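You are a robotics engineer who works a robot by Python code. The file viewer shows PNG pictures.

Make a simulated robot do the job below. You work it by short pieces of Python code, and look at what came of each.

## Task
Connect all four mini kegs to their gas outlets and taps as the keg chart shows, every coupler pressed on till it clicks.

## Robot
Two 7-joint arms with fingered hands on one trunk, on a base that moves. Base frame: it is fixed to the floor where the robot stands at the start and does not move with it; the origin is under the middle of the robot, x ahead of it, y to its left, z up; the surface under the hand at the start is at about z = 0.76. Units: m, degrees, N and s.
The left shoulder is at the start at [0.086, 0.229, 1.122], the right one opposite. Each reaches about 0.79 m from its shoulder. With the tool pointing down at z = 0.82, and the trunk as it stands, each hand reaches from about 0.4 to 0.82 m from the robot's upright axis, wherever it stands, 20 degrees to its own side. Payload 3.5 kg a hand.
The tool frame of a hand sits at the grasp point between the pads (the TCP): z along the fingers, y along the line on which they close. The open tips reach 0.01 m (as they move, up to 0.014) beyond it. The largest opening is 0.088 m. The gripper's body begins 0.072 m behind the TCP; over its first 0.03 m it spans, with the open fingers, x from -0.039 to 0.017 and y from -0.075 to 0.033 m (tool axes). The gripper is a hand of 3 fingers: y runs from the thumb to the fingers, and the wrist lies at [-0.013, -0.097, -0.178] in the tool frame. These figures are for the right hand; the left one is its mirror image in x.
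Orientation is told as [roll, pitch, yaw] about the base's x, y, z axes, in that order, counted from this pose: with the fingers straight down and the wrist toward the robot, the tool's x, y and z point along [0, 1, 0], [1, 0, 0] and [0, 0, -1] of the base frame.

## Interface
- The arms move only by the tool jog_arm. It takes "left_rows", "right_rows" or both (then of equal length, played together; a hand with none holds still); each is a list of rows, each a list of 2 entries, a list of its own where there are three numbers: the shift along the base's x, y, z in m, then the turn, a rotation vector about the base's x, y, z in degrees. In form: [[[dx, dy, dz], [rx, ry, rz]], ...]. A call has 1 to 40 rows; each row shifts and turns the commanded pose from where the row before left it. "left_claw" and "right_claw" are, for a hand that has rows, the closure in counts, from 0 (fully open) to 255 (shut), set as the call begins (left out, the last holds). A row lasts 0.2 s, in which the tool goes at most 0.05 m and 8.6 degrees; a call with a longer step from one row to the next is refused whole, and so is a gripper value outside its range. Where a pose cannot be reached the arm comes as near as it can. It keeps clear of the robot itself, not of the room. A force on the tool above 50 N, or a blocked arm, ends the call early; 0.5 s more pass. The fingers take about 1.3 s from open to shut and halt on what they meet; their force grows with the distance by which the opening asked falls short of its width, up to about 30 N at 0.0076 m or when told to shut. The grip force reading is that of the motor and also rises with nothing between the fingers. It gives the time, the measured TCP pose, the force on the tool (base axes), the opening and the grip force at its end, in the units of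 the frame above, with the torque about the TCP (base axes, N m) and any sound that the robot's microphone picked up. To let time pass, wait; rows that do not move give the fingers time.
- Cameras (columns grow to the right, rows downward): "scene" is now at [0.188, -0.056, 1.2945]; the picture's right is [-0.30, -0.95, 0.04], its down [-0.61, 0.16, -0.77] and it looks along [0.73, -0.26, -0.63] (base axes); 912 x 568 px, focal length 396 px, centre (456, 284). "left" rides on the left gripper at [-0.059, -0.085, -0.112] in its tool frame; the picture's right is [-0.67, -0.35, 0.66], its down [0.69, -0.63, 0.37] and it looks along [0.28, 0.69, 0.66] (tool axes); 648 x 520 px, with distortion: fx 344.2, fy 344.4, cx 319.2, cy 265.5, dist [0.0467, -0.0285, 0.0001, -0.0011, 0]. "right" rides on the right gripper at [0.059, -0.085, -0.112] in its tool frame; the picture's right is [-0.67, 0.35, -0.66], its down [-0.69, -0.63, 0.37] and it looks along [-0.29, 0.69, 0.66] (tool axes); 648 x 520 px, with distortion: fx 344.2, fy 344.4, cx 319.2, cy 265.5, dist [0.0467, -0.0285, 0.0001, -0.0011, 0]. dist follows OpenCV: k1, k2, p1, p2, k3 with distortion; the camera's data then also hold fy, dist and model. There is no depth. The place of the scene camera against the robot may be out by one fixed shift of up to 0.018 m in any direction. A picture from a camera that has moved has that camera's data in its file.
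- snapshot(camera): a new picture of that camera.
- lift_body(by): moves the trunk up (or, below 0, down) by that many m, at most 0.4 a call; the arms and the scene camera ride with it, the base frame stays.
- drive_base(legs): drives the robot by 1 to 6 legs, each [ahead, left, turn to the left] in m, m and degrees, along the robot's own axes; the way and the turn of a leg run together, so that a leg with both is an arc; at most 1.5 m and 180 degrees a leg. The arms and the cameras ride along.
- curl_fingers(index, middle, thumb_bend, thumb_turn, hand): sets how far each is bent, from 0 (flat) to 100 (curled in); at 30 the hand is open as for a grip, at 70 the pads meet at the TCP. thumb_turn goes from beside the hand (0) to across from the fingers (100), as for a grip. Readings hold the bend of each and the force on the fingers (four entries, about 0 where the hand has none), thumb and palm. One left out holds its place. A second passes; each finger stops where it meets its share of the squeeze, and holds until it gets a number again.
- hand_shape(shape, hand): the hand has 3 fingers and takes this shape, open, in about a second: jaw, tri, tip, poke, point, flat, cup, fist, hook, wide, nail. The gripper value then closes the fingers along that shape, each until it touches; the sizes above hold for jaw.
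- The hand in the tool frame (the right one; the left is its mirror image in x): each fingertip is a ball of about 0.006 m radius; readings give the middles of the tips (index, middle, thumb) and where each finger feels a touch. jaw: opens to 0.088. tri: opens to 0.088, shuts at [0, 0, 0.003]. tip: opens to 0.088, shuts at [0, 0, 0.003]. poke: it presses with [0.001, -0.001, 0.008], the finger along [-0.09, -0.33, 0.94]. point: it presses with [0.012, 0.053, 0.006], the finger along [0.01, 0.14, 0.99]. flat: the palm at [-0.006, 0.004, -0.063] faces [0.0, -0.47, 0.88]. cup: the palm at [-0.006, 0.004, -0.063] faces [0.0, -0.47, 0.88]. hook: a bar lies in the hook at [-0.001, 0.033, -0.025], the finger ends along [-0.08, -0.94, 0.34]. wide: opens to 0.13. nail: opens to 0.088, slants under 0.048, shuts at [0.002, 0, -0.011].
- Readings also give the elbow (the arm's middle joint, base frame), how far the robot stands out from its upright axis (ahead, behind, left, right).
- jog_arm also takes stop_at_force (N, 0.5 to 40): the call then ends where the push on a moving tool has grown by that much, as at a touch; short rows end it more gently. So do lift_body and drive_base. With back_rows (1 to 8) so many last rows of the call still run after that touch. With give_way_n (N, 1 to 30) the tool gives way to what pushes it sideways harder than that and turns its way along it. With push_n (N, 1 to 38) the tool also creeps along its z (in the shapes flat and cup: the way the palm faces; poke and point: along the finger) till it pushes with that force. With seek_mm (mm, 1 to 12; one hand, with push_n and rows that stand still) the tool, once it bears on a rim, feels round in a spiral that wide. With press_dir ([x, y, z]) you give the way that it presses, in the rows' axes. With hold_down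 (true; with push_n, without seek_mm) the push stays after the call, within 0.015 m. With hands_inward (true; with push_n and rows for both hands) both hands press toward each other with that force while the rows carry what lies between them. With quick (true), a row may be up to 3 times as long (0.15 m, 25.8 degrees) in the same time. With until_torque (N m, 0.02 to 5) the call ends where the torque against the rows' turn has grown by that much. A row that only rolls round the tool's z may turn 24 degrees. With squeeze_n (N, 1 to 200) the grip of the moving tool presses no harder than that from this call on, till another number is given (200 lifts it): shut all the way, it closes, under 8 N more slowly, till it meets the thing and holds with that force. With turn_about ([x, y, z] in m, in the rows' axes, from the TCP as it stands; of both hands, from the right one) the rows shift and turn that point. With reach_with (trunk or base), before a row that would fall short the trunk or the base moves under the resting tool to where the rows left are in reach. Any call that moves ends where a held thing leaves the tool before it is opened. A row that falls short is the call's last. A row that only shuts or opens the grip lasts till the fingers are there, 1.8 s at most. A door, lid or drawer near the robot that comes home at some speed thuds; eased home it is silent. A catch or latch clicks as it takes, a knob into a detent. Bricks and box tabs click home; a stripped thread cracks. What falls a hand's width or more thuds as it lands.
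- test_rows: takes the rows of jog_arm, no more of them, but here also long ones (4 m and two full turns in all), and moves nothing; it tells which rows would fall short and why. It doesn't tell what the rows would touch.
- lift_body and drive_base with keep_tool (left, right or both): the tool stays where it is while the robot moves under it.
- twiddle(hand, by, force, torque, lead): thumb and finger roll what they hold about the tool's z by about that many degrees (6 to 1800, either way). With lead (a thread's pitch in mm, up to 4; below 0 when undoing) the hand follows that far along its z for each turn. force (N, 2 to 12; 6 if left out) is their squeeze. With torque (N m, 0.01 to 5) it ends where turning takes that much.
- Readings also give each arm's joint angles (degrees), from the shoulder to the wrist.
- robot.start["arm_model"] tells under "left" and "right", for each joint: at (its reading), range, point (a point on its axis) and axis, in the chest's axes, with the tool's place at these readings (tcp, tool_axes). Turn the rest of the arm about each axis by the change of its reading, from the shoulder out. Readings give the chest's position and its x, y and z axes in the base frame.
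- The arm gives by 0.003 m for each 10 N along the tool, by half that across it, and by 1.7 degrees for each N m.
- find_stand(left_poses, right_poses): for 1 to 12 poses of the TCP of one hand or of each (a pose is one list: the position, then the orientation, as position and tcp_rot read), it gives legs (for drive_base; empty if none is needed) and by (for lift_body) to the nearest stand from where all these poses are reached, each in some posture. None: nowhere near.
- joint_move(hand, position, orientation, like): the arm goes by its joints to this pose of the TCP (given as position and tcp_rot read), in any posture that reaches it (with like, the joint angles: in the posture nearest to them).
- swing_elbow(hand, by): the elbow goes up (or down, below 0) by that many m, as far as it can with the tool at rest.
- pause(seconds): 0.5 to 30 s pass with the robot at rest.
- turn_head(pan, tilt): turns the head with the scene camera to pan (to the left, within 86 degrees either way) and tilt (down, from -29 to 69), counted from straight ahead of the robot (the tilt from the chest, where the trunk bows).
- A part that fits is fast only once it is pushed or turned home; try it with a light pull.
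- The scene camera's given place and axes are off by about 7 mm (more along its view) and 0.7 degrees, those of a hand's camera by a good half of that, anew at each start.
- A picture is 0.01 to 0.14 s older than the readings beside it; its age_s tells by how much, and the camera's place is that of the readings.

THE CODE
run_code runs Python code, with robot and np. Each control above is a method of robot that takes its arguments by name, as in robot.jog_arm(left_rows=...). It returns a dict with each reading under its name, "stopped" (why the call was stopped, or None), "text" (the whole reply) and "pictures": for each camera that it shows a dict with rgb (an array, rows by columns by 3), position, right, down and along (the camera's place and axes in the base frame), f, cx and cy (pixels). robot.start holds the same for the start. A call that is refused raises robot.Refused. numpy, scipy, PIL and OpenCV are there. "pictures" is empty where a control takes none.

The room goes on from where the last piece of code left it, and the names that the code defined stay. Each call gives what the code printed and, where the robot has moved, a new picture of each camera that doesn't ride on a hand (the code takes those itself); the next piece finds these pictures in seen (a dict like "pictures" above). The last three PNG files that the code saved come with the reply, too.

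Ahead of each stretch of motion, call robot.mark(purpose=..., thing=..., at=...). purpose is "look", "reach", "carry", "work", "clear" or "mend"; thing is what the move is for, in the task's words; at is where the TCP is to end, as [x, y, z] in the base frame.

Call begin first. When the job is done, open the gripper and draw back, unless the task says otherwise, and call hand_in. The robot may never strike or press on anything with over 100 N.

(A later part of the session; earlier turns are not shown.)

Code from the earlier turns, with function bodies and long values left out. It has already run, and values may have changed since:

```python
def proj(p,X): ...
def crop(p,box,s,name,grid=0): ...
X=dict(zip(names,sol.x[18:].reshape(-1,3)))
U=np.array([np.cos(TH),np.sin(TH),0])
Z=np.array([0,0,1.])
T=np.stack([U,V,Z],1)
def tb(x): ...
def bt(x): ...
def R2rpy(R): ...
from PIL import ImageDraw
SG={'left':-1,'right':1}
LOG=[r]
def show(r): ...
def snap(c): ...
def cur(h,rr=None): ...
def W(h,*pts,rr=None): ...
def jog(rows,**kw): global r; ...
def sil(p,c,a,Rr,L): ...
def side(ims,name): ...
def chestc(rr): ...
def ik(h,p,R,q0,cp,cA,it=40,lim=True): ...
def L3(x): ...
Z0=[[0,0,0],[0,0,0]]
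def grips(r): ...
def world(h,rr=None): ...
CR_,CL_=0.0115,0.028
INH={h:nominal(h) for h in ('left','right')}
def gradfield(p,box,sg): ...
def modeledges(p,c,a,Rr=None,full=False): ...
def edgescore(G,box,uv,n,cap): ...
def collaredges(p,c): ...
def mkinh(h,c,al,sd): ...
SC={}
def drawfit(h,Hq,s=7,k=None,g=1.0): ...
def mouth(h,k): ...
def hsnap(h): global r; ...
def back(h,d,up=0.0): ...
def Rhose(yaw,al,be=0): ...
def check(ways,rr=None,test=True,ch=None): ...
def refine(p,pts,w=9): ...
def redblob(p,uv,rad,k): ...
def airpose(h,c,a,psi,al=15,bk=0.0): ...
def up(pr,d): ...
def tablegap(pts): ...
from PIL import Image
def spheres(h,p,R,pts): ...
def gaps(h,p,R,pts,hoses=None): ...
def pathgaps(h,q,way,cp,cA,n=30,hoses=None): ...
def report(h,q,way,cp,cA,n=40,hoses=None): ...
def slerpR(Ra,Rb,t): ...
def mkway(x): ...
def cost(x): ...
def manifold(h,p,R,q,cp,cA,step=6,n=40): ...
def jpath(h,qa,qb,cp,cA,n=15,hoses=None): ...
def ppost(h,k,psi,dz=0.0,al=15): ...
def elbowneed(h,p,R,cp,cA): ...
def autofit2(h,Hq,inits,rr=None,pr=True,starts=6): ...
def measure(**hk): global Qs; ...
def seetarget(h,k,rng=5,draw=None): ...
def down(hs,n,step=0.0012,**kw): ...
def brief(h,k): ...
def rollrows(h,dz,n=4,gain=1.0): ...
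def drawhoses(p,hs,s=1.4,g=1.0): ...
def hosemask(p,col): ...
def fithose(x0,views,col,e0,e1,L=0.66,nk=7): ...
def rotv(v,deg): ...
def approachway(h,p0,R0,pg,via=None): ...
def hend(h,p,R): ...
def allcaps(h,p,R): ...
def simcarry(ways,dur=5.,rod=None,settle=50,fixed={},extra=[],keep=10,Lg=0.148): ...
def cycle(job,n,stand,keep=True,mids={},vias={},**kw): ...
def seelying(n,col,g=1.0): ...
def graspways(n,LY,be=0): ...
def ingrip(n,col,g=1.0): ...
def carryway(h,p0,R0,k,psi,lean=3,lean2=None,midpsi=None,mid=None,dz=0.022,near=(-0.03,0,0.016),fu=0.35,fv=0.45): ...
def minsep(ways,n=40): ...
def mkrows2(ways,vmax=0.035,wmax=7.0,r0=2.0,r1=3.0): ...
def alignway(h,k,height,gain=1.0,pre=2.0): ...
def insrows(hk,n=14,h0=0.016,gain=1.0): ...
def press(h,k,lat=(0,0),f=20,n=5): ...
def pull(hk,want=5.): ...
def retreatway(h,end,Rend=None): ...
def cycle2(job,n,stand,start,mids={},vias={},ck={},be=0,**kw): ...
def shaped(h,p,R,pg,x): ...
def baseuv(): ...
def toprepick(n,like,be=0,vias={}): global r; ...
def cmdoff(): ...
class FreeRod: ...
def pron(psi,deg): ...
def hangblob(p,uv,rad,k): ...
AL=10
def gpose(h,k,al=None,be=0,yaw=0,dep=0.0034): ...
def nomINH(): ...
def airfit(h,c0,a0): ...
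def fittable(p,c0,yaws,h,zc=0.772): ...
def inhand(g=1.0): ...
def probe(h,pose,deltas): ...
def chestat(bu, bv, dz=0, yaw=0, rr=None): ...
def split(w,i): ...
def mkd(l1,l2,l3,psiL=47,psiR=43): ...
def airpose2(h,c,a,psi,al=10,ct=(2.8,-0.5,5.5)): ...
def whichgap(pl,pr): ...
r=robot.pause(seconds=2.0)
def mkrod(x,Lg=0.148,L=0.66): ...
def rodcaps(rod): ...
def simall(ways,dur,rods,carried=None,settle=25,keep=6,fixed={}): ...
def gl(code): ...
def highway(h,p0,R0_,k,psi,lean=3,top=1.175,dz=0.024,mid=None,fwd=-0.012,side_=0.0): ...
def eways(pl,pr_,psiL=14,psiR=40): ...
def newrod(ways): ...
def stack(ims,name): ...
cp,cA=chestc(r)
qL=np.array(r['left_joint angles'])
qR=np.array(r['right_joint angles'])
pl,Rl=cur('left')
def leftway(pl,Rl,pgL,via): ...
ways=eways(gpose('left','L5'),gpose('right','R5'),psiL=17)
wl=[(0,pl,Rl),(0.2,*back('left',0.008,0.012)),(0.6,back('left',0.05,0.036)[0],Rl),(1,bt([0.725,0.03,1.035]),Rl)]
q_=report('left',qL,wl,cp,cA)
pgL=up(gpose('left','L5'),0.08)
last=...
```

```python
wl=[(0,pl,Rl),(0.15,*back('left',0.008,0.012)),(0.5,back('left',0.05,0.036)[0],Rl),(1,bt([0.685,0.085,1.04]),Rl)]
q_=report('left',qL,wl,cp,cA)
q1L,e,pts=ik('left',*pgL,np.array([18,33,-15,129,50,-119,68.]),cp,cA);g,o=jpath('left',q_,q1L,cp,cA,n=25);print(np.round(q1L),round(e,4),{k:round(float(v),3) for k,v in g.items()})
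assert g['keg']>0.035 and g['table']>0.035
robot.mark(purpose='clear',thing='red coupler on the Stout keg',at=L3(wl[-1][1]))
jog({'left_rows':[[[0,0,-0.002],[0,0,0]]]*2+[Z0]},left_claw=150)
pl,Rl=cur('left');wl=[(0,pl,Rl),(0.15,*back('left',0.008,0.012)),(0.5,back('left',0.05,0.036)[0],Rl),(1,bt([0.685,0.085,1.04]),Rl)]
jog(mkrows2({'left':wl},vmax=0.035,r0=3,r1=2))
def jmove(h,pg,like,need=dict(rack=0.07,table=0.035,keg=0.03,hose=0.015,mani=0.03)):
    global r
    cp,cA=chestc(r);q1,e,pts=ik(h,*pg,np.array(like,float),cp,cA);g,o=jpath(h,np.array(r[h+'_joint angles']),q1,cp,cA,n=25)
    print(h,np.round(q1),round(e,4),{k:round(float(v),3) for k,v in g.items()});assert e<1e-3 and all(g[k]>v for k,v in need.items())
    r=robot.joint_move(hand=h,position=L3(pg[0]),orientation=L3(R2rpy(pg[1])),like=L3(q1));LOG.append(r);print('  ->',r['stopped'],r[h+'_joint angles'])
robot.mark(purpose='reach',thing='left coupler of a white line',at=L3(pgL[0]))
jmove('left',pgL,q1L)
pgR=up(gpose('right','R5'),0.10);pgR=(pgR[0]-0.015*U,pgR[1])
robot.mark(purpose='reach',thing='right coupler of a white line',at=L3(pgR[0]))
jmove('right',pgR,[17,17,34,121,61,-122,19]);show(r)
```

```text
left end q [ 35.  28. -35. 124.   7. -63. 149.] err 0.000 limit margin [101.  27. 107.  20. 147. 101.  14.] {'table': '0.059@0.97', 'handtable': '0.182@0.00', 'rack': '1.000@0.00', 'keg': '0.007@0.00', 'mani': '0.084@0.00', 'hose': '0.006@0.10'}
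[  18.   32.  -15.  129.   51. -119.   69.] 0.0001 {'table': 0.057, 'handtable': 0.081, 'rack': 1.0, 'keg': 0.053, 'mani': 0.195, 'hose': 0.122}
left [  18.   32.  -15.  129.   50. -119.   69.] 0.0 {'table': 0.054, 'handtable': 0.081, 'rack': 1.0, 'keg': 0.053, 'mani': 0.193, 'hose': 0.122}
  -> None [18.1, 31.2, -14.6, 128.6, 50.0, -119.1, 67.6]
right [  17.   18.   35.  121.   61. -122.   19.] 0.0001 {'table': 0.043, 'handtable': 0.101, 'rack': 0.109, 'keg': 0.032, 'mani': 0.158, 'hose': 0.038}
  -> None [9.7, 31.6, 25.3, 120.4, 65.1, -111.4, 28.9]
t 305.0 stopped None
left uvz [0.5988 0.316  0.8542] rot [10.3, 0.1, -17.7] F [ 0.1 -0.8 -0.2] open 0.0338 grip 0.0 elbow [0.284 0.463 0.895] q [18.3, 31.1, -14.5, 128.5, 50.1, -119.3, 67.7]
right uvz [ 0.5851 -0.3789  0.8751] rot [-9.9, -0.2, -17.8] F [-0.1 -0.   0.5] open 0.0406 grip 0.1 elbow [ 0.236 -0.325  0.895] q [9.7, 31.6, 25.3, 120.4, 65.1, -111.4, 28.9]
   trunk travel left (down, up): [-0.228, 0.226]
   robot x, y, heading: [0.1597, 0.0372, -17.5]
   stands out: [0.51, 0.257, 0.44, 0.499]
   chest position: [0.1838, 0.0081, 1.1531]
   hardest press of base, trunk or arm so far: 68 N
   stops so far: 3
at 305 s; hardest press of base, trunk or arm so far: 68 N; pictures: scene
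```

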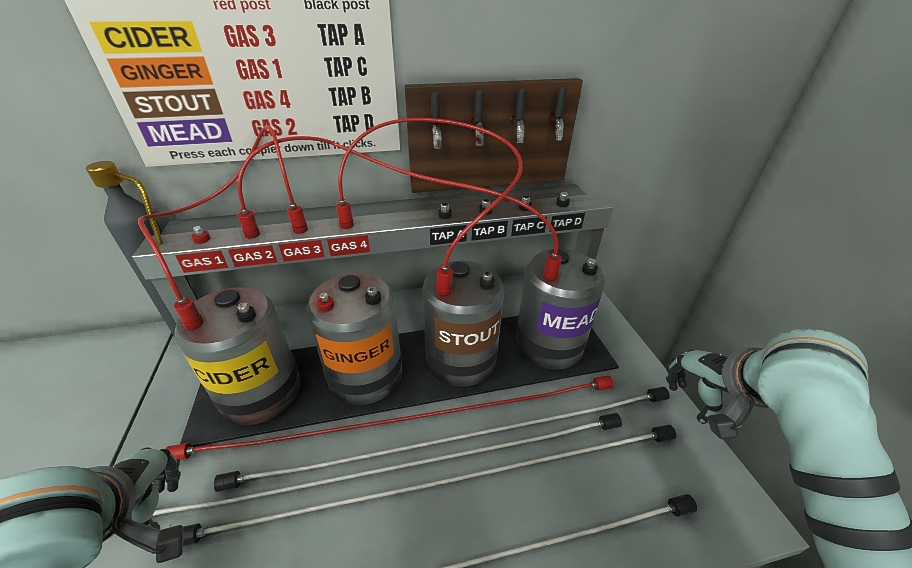

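```python
LY=seelying(5,'black',g=0.6)
```

```text
left settled - reading mm [-0.5 -0.3  0.7] deg 0.10
L5 du,dv mm, yaw, R, L [-1.36 -1.32 -1.88 11.5  28.  ] n 64 med 0.62
right settled - reading mm [2.  0.4 0.8] deg 0.12
R5 du,dv mm, yaw, R, L [-3.42  0.13 -2.48 11.5  28.  ] n 65 med 0.58
at 305 s; hardest press of base, trunk or arm so far: 68 N; pictures: a.png, b.png
```

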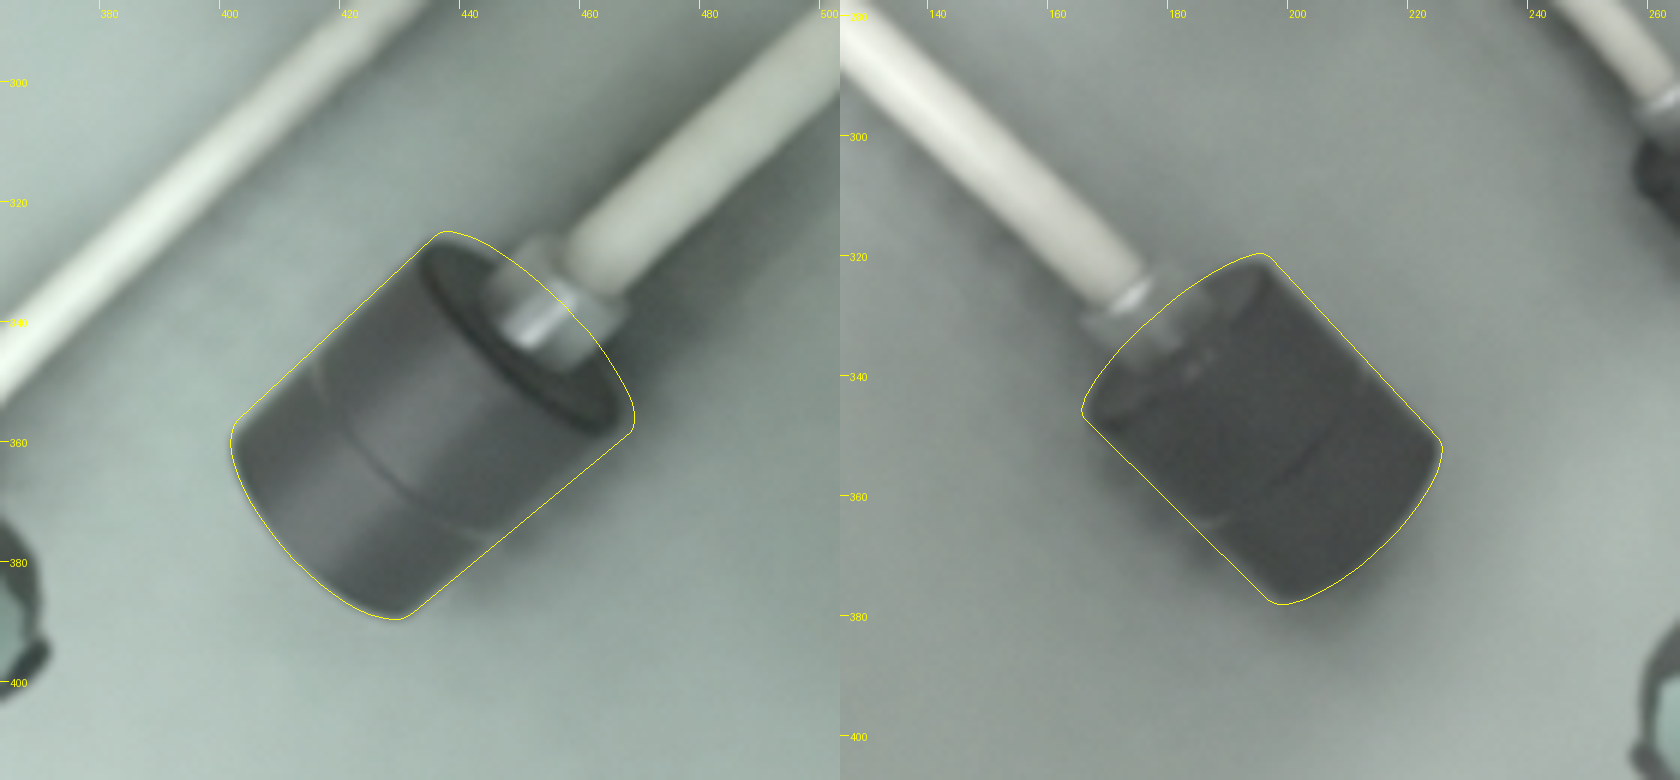

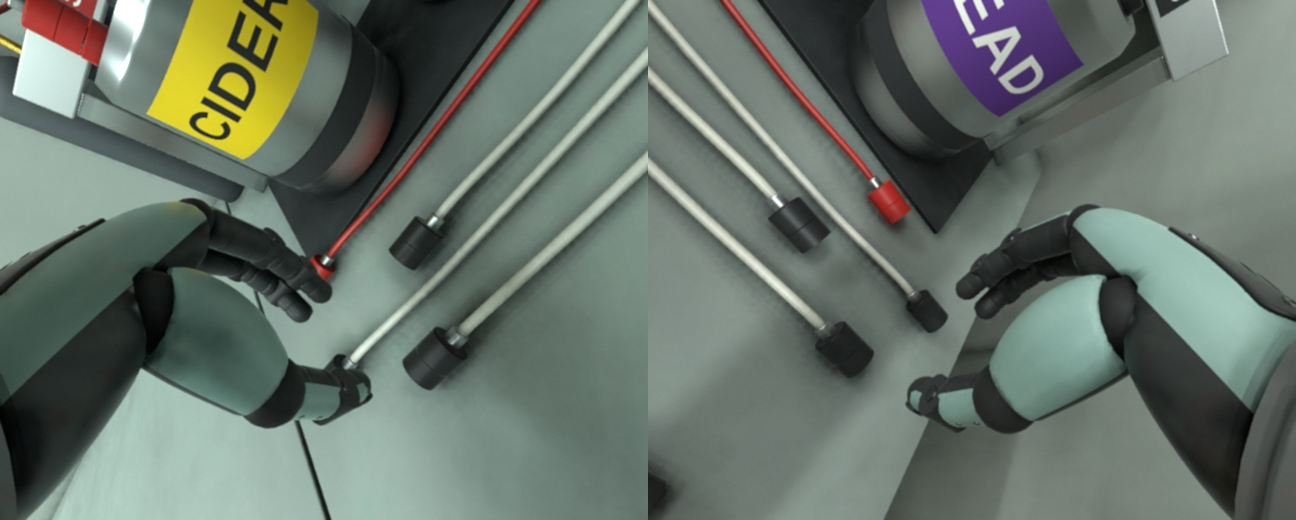

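```python
cp,cA=chestc(r)
ways=graspways(5,LY)
pR,RR=ways['right'][-1][1:];ways['right']=W('right',(0.55,pR+0.04*Z,RR),(1,pR,RR));pL,RL=ways['left'][-1][1:];ways['left']=W('left',(0.55,pL+0.033*Z,RL),(1,pL,RL))
qq={h:report(h,np.array(r[h+'_joint angles']),ways[h],cp,cA,n=8) for h in ways}
cw=eways((pL,RL),(pR,RR),psiL=17)
for h in cw: report(h,qq[h],cw[h],cp,cA)
robot.mark(purpose='reach',thing='both couplers of a white line',at=L3(pR))
jog(mkrows2(ways,vmax=0.022,r1=4),left_claw=150,right_claw=150);show(r);ingrip(5,'black',g=0.6);cmdoff()
```

```text
left end q [ 13.  34. -23. 120.  35. -96.  62.] err 0.000 limit margin [ 79.  54. 124.  16. 114.  45. 104.] {'table': '0.074@1.00', 'handtable': '0.001@1.00', 'rack': '1.000@0.00', 'keg': '0.111@0.00', 'mani': '0.267@0.00', 'hose': '0.184@0.00'}
right end q [  6.  25.  20. 109.  47. -88.  15.] err 0.000 limit margin [ 72.  48. 122.  24.  99.  53. 143.] {'table': '0.072@1.00', 'handtable': '0.001@1.00', 'rack': '0.055@0.00', 'keg': '0.126@0.57', 'mani': '0.267@0.57', 'hose': '0.221@0.00'}
left end q [ 34. -10.  -2. 102. -30. -63. 132.] err 0.000 limit margin [ 79.  12. 124.  13. 112.  55.  40.] {'table': '0.034@0.64', 'handtable': '0.001@0.00', 'rack': '1.000@0.00', 'keg': '0.028@1.00', 'mani': '0.095@1.00', 'hose': '0.019@1.00'}
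right end q [ 59.  12.   2.  69.   9. -44. 107.] err 0.000 limit margin [ 72.  35. 112.  18.  81.  47.  60.] {'table': '0.057@0.41', 'handtable': '0.001@0.00', 'rack': '0.073@0.31', 'keg': '0.065@1.00', 'mani': '0.034@1.00', 'hose': '-0.042@1.00'}
t 306.8 stopped None
left uvz [0.5971 0.3161 0.7742] rot [9.7, 0.1, -18.8] F [-0.2 -0.2 -0.1] open 0.0338 grip 0.1 elbow [0.255 0.478 0.896] q [13.2, 34.3, -22.5, 119.3, 35.3, -96.1, 62.3]
right uvz [ 0.5956 -0.3794  0.7727] rot [-10.0, 0.4, -19.4] F [-0.4 -0.1 -0.1] open 0.0361 grip 0.1 elbow [ 0.215 -0.289  0.874] q [5.7, 24.5, 20.0, 108.4, 46.8, -87.9, 15.0]
   left joints allow a turn about the tool's z of: [290.0, -80.0]
   right joints allow a turn about the tool's z of: [170.0, -260.0]
   trunk travel left (down, up): [-0.228, 0.226]
   robot x, y, heading: [0.1597, 0.0372, -17.5]
   stands out: [0.509, 0.257, 0.457, 0.492]
   chest position: [0.1837, 0.0083, 1.1533]
   hardest press of base, trunk or arm so far: 68 N
   stops so far: 3
left settled - reading mm [ 0.4 -0.3 -0.4] deg 0.11
left coupler in tool by pose [ 2.1 -0.6  2.2] F [-0.2 -0.2 -0.1]
right settled - reading mm [0.4 0.1 0.8] deg 0.24
right coupler in tool by pose [-3.1  1.3  2.1] F [-0.4 -0.1 -0.1]
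left aim - actual mm [-0.9  0.4  1.4]
right aim - actual mm [ 0.1 -1.8  0.2]
at 307 s; hardest press of base, trunk or arm so far: 68 N; pictures: scene, a.png
```

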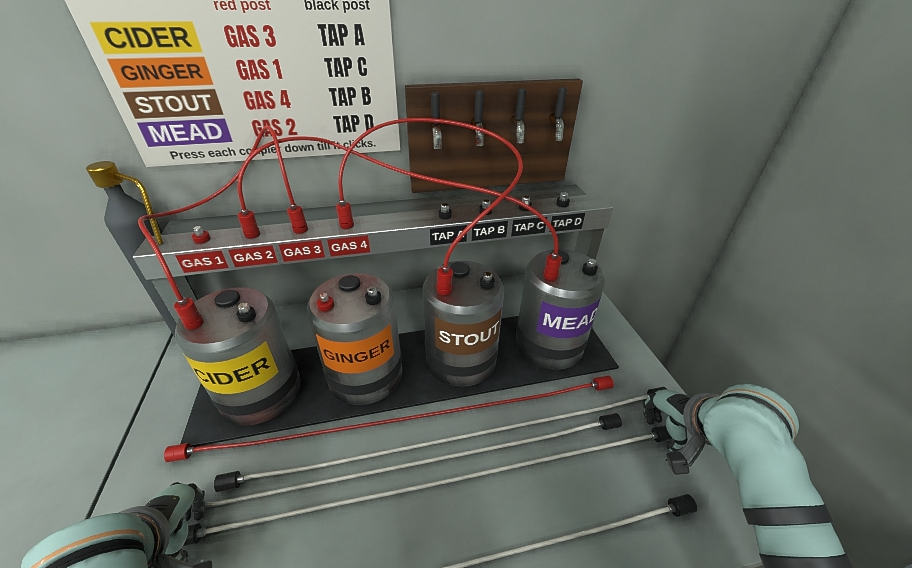

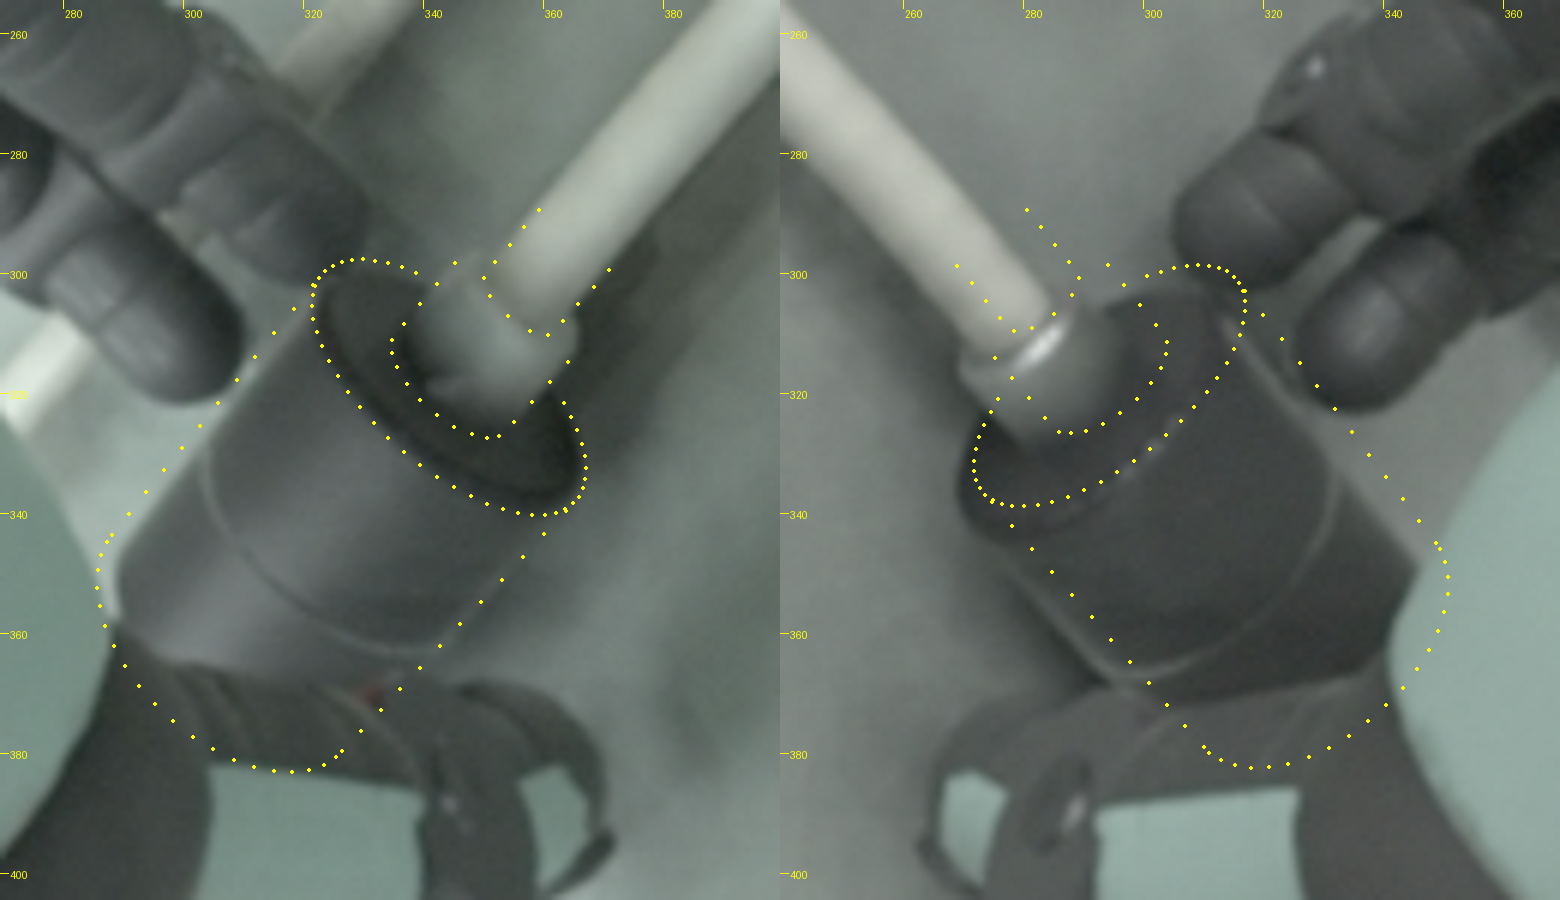

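```python
robot.mark(purpose='reach',thing='both couplers of a white line',at=L3(cur('right')[0]))
jog({'left_rows':[[[0,0,0.0005],[0,0,0]]]+[Z0]*6,'right_rows':[[L3(T@np.array([-0.0005,0,0.0006])),[0,0,0]]]+[Z0]*6},left_claw=255,right_claw=255,squeeze_n=20);grips(r)
Hs={h:hsnap(h) for h in ('left','right')}
def fitboth(Hs,g=0.55,ks={}):
    ims=[]
    for h in Hs:
        c,a=INH[h];al=np.degrees(np.arctan2(-a[2],SG[h]*a[0]));sd=np.degrees(np.arcsin(a[1]))
        autofit2(h,Hs[h],[INH[h],mkinh(h,[-2.5*SG[h],-0.8,3],AL+2,0),mkinh(h,c*1000,al+6,sd-6)],starts=3)
        if h in ks: mouth(h,ks[h])
        ims.append(drawfit(h,Hs[h],g=g,k=ks.get(h)))
    side(ims,'a.png')
fitboth(Hs)
```

```text
left open 0.0139 ff [13.9, 6.0, 0.1, 0.1, 20.0, 0.1] tips [[-0.0083, 0.011, 0.0037], [0.0085, 0.0132, 0.0033], [-0.0007, -0.0168, 0.0024]] touch [[-0.008, 0.0087, 0.0049], [0.0092, 0.0102, 0.0032], [-0.0003, -0.013, 0.0024]]
right open 0.0142 ff [12.1, 6.2, 0.1, 0.1, 18.3, 0.0] tips [[0.006, 0.0123, 0.0041], [-0.0087, 0.013, 0.0027], [-0.0009, -0.0168, 0.002]] touch [[0.0057, 0.0098, 0.0038], [-0.0091, 0.0089, 0.0044], [0.0003, -0.0134, 0.0043]]
left settled - reading mm [ 0.3 -0.3 -0.5] deg 0.08
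right settled - reading mm [-0.1 -0.2  0.3] deg 0.12
  score 142.6 [ 2.6 -1.8  4.5] alpha 9.1 side -0.6 tilt [ -1.7 -57.3] scale 0.996
  score 142.6 [ 2.6 -1.8  4.5] alpha 9.0 side -0.5 tilt [ -1.6 -57.3] scale 0.996
  score 142.5 [ 2.7 -1.7  4.7] alpha 9.1 side -0.6 tilt [ -1.7 -57.3] scale 0.998
  score 92.0 [ 0.3  0.5 -3.2] alpha 2.1 side 7.2 tilt [ 8.8 56. ] scale 0.998
  score 123.4 [-1.7 -1.6  3.1] alpha 11.2 side -3.2 tilt [-1.5 57.3] scale 0.986
  score 119.0 [-2.  -1.8  3. ] alpha 7.7 side -0.4 tilt [ 1.3 57.2] scale 0.994
at 310 s; hardest press of base, trunk or arm so far: 68 N; pictures: scene, a.png
```

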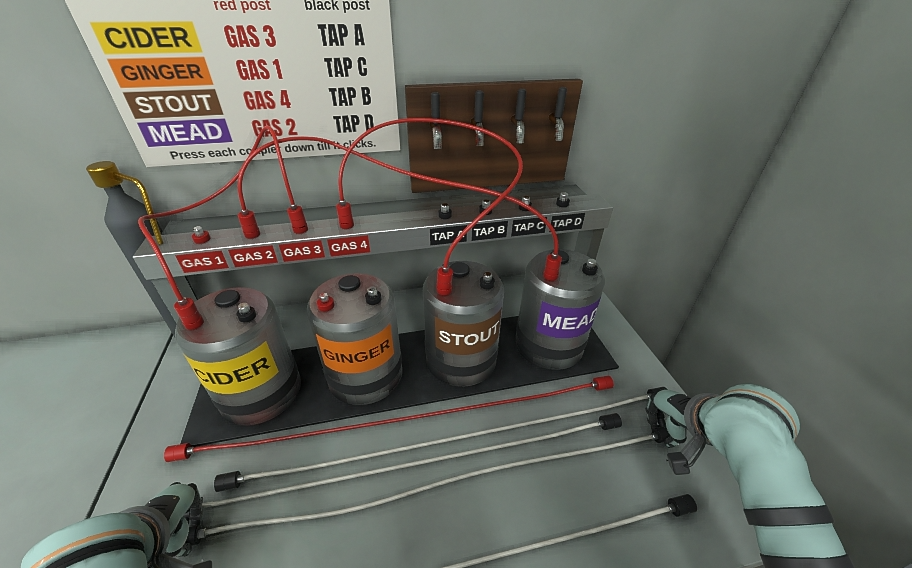

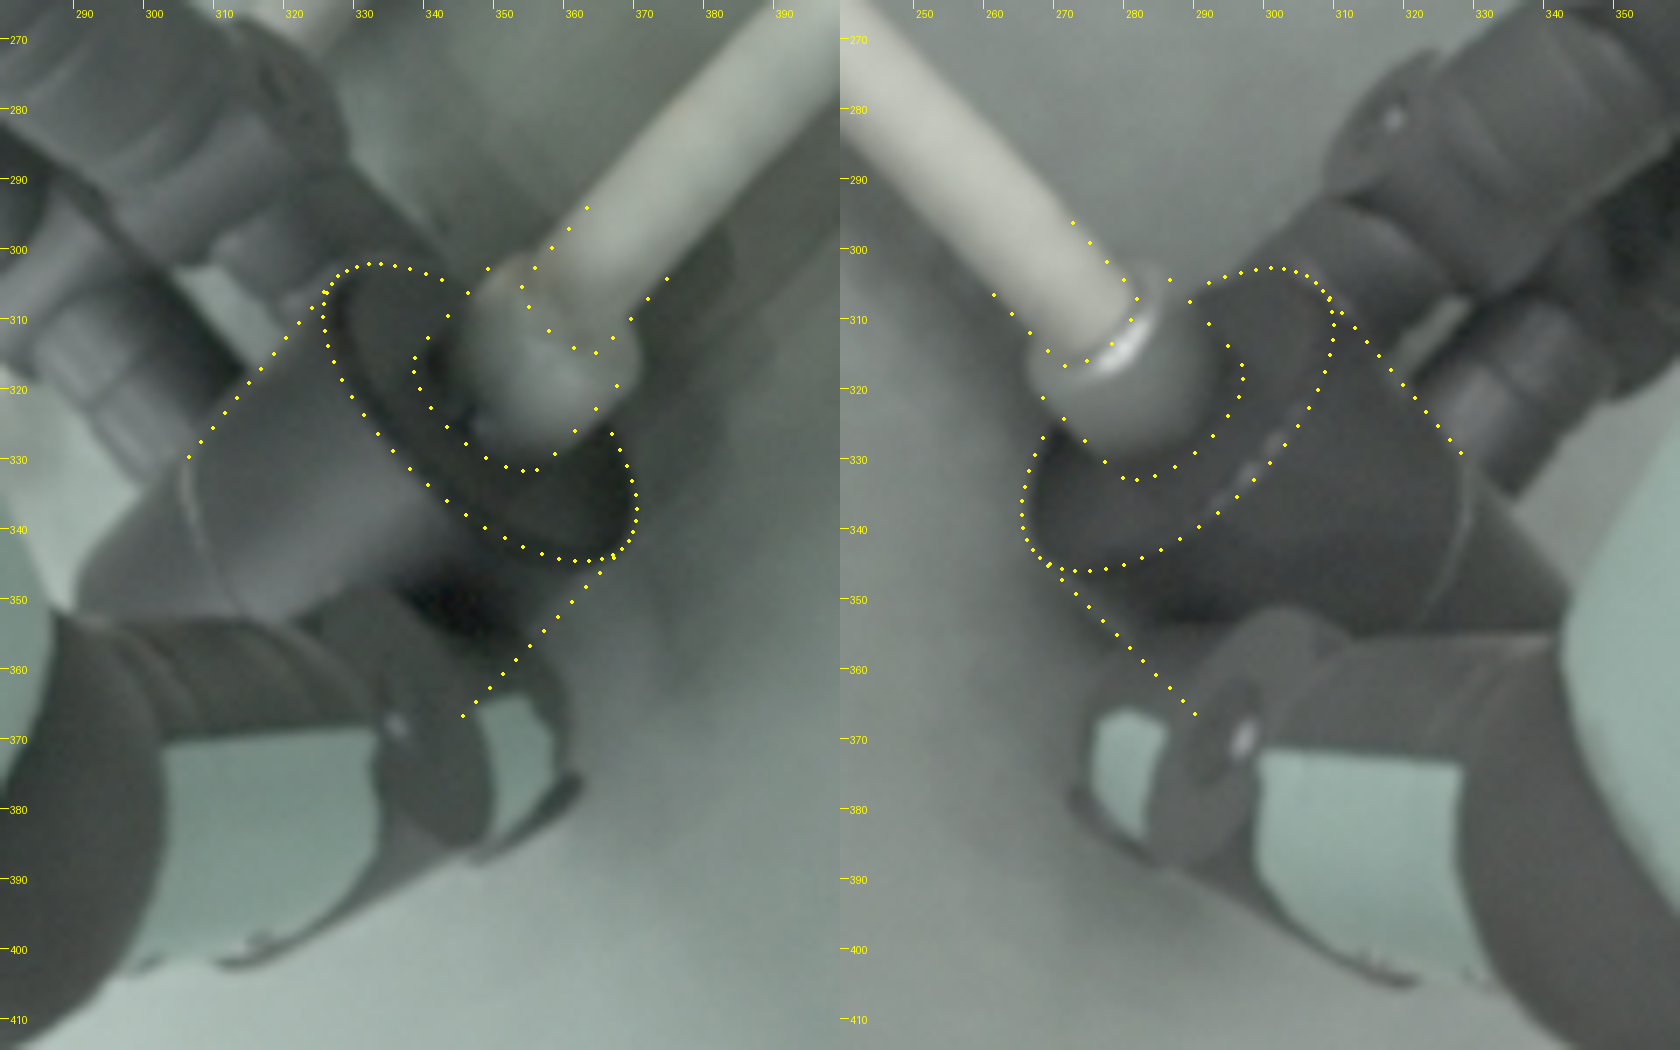

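```python
INH['left']=mkinh('left',[2.8,-1.2,3.8],8,-1);INH['right']=mkinh('right',[-2.3,-1.2,3.3],9,-2)
cp,cA=chestc(r)
cw=eways(cur('left'),cur('right'),psiL=17)
for h in cw: report(h,np.array(r[h+'_joint angles']),cw[h],cp,cA)
rows=mkrows2(cw,vmax=0.032,wmax=6.5,r0=3,r1=5);print(len(rows['left_rows']))
robot.mark(purpose='carry',thing='white line to the Cider keg and TAP A',at=L3(cw['right'][-1][1]))
jog(rows);show(r);grips(r)
Hs={h:hsnap(h) for h in ('left','right')};Qs=snap('scene')
side([Image.fromarray(Hs[h]['rgb']).resize((972,780)) for h in Hs],'b.png')
fitboth(Hs,ks={'left':'CB','right':'TA'})
```

```text
left end q [ 32. -14.   2. 101. -36. -54. 131.] err 0.000 limit margin [ 79.   9. 124.  13. 112.  56.  41.] {'table': '0.038@0.64', 'handtable': '0.000@0.00', 'rack': '1.000@0.00', 'keg': '0.025@1.00', 'mani': '0.095@1.00', 'hose': '0.019@1.00'}
right end q [ 59.  10.   4.  68.   8. -42. 108.] err 0.000 limit margin [ 72.  33. 111.  18.  80.  48.  60.] {'table': '0.056@0.41', 'handtable': '0.000@0.00', 'rack': '0.074@0.31', 'keg': '0.062@1.00', 'mani': '0.030@1.00', 'hose': '-0.043@0.97'}
32
t 317.3 stopped None
left uvz [0.7986 0.2274 1.0072] rot [-81.9, 1.0, 55.5] F [ 0.4 -0.2 -0.3] open 0.0127 grip 20.1 elbow [0.359 0.329 0.891] q [34.7, 6.5, -16.1, 101.9, -23.3, -74.5, 155.2]
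right uvz [ 0.9413 -0.0953  1.0622] rot [80.9, 2.0, -68.0] F [0.5 0.2 0.2] open 0.014 grip 19.8 elbow [ 0.461 -0.159  0.981] q [58.9, 9.9, 4.9, 68.6, 8.5, -42.1, 107.0]
   left joints allow a turn about the tool's z of: [340.0, -40.0]
   right joints allow a turn about the tool's z of: [80.0, -70.0]
   trunk travel left (down, up): [-0.228, 0.226]
   robot x, y, heading: [0.1597, 0.0372, -17.5]
   stands out: [0.821, 0.257, 0.292, 0.322]
   chest position: [0.186, 0.0084, 1.1545]
   hardest press of base, trunk or arm so far: 68 N
   stops so far: 3
left open 0.0127 ff [13.4, 6.4, 0.0, 0.0, 19.9, 0.1] tips [[-0.0049, 0.0118, 0.0034], [0.0089, 0.0131, 0.0035], [0.0003, -0.0159, 0.0018]] touch [[-0.0049, 0.01, 0.0034], [0.0095, 0.0088, 0.0027], [0.0001, -0.013, 0.0022]]
right open 0.014 ff [12.7, 7.0, 0.0, 0.0, 19.4, 0.0] tips [[0.0044, 0.0128, 0.0037], [-0.0099, 0.0131, 0.0031], [-0.0005, -0.0165, 0.0016]] touch [[0.0048, 0.0108, 0.0041], [-0.0103, 0.0098, 0.0039], [-0.0005, -0.0128, 0.0022]]
left settled - reading mm [-0.8 -0.2 -0.7] deg 0.12
right settled - reading mm [-0.2  0.2 -0.5] deg 0.12
  score 143.3 [-3.1 -1.2  2.5] alpha -13.9 side 6.5 tilt [22.6  0.9] scale 0.996
  score 124.9 [ 1.6 -1.6  3.4] alpha 5.7 side -3.7 tilt [ 1.5 -3.2] scale 0.996
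  score 110.6 [-0.9 -0.6  4.5] alpha 34.1 side -18.6 tilt [-27.8  -9.8] scale 0.998
left CB mouth - collar top, mm [-7.3 -0.5 30. ]
  score 131.9 [-3.2 -1.   3.5] alpha 6.1 side -0.6 tilt [3.3 0.7] scale 0.994
  score 131.9 [-3.2 -1.   3.6] alpha 6.1 side -0.6 tilt [3.2 0.7] scale 0.994
  score 131.9 [-3.2 -1.   3.6] alpha 6.2 side -0.6 tilt [3.2 0.7] scale 0.994
right TA mouth - collar top, mm [-0.5  1.2 23.1]
at 317 s; hardest press of base, trunk or arm so far: 68 N; pictures: scene, b.png, a.png
```

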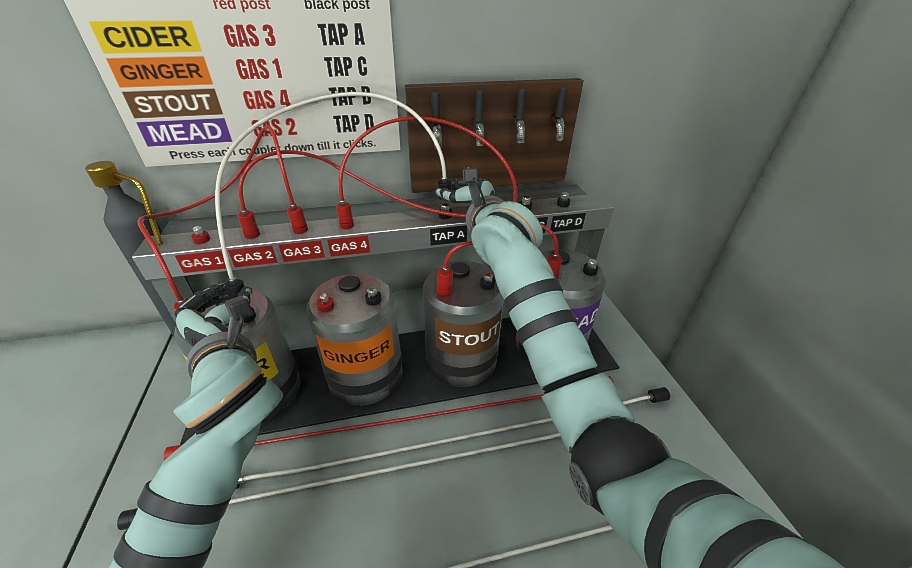

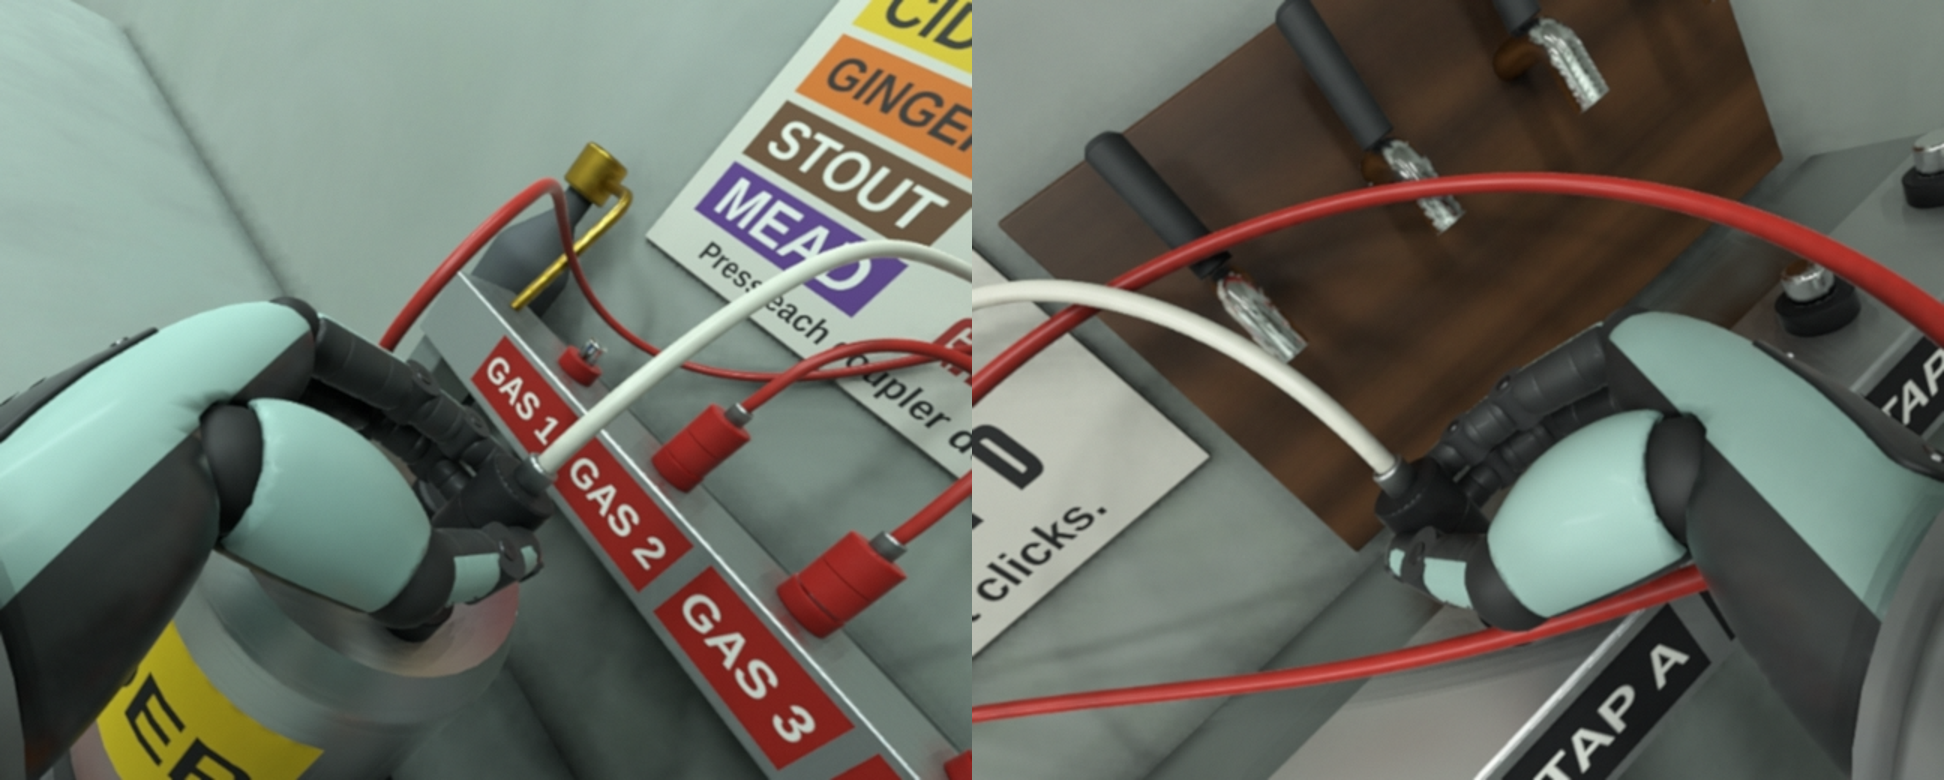

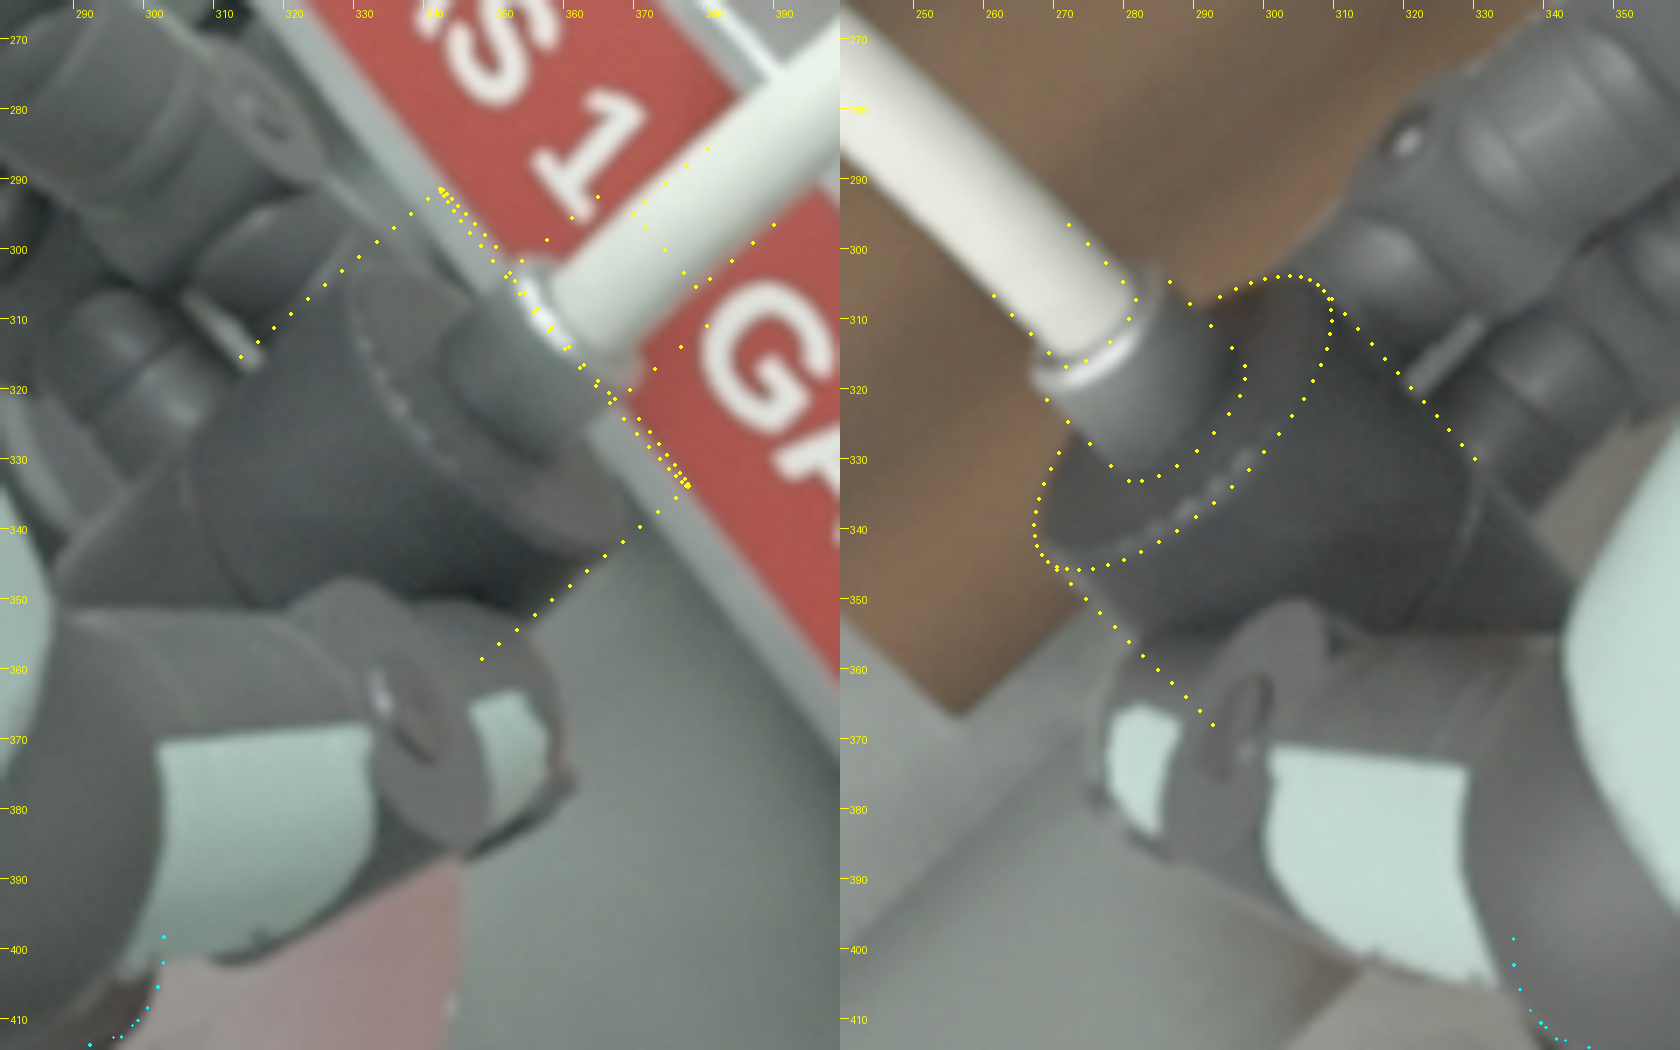

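```python
def fit1(h,Hq,inits,pr=True):
    res=[]
    for I in inits:
        autofit2(h,Hq,[I],starts=1,pr=False);c,a=INH[h];al=np.degrees(np.arctan2(-a[2],SG[h]*a[0]));sd=np.degrees(np.arcsin(a[1]));p_,R_=cur(h)
        o_=R_.T@(Hq['position']-p_);box=(230,240,410,420);sc=edgescore(gradfield(Hq,box,1.0),box,*modeledges(Hq,p_+R_@(o_+(c-o_)/SC[h]),R_@a),0.03)
        pen=0.06*(al-8)**2+0.06*(sd+2)**2+0.6*(-SG[h]*c[0]*1000-3)**2;res.append((sc-pen,sc,c,a,SC[h],al,sd))
    res.sort(key=lambda x:-x[0])
    for x in res[:3]:
        if pr: print('  %s %.1f (%.1f)'%(h,x[0],x[1]),np.round(x[2]*1000,1),'alpha %.1f side %.1f'%x[5:],'tilt',np.round(np.degrees(tb(cur(h)[1]@x[3])[:2]),1),'scale %.3f'%x[4])
    INH[h]=res[0][2:4];SC[h]=res[0][4]
def fitboth(Hs,g=0.55,ks={},Qs=None):
    ims=[];sims=[]
    for h in Hs:
        s=SG[h];fit1(h,Hs[h],[mkinh(h,[-x*s,-1,z],al,sd) for x,z,al,sd in ((2.5,3.3,7,-2),(2.5,3.3,13,-1),(4,3,4,-3),(1.5,3,3,0),(3,1.5,9,-5),(3,4.5,10,2))])
        ims.append(drawfit(h,Hs[h],g=g,k=ks.get(h)))
        if h in ks:
            k=ks[h];mouth(h,k)
            if Qs is not None:
                u,v=proj(Qs,X[k+'c']+0.02*Z)[0].astype(int);box=(u-35,v-35,u+35,v+30);im=crop((255*(Qs['rgb']/255.)**0.65).astype(np.uint8),box,10,'/tmp/t.jpg',10);d=ImageDraw.Draw(im)
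                hh=(sil(Qs,*world(h),CR_,CL_)-box[:2]+.5)*10;d.line([tuple(x) for x in np.vstack([hh,hh[:1]])],fill='yellow')
                for x,y in (collaredges(Qs,X[k+'c'])[0]-box[:2]+.5)*10: d.ellipse([x-1.2,y-1.2,x+1.2,y+1.2],fill='cyan')
                sims.append(im)
    side(ims,'a.png')
    if sims: side(sims,'b.png')
def meas(g=0.55,**ks):
    global Hs,Qs
    Hs={h:hsnap(h) for h in ks};Qs=snap('scene');fitboth(Hs,g,ks,Qs)
fitboth(Hs,ks={'left':'CB','right':'TA'},Qs=Qs)
o1=seetarget('left','CB',draw='/tmp/l.jpg');o2=seetarget('right','TA',draw='/tmp/r.jpg')
side([Image.open('/tmp/l.jpg').resize((900,600)),Image.open('/tmp/r.jpg').resize((900,600))],'c.png');cmdoff()
```

```text
left 124.1 (125.5) [ 1.7 -1.6  3.5] alpha 5.4 side -2.9 tilt [ 2.1 -2.6] scale 0.988
  left 123.7 (125.6) [ 1.5 -1.6  3.3] alpha 6.0 side -3.8 tilt [ 1.2 -3.3] scale 0.992
  left 123.6 (125.4) [ 1.5 -1.5  3.3] alpha 5.8 side -3.7 tilt [ 1.5 -3.2] scale 0.994
left CB mouth - collar top, mm [-2.1 -0.2 24. ]
  right 133.8 (136.1) [-3.1 -1.1  3.7] alpha 3.8 side 2.5 tilt [ 7.  -0.2] scale 0.998
  right 131.6 (132.0) [-3.2 -1.   3.6] alpha 6.1 side -0.6 tilt [3.2 0.7] scale 0.994
  right 131.6 (132.0) [-3.2 -1.   3.6] alpha 6.1 side -0.6 tilt [3.3 0.7] scale 0.994
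right TA mouth - collar top, mm [-1.3  1.7 23.3]
CB seen off by du,dv mm [-1.4 -0.8] px (np.float64(-1.25), np.float64(2.25)) pts 22 score 36
TA seen off by du,dv mm [-0.9  1.3] px (np.float64(-1.0), np.float64(3.0)) pts 20 score 19
left aim - actual mm [0.5 0.7 0.4]
right aim - actual mm [ 1.2 -1.8 -0.2]
at 317 s; hardest press of base, trunk or arm so far: 68 N; pictures: scene, a.png, b.png, c.png
```

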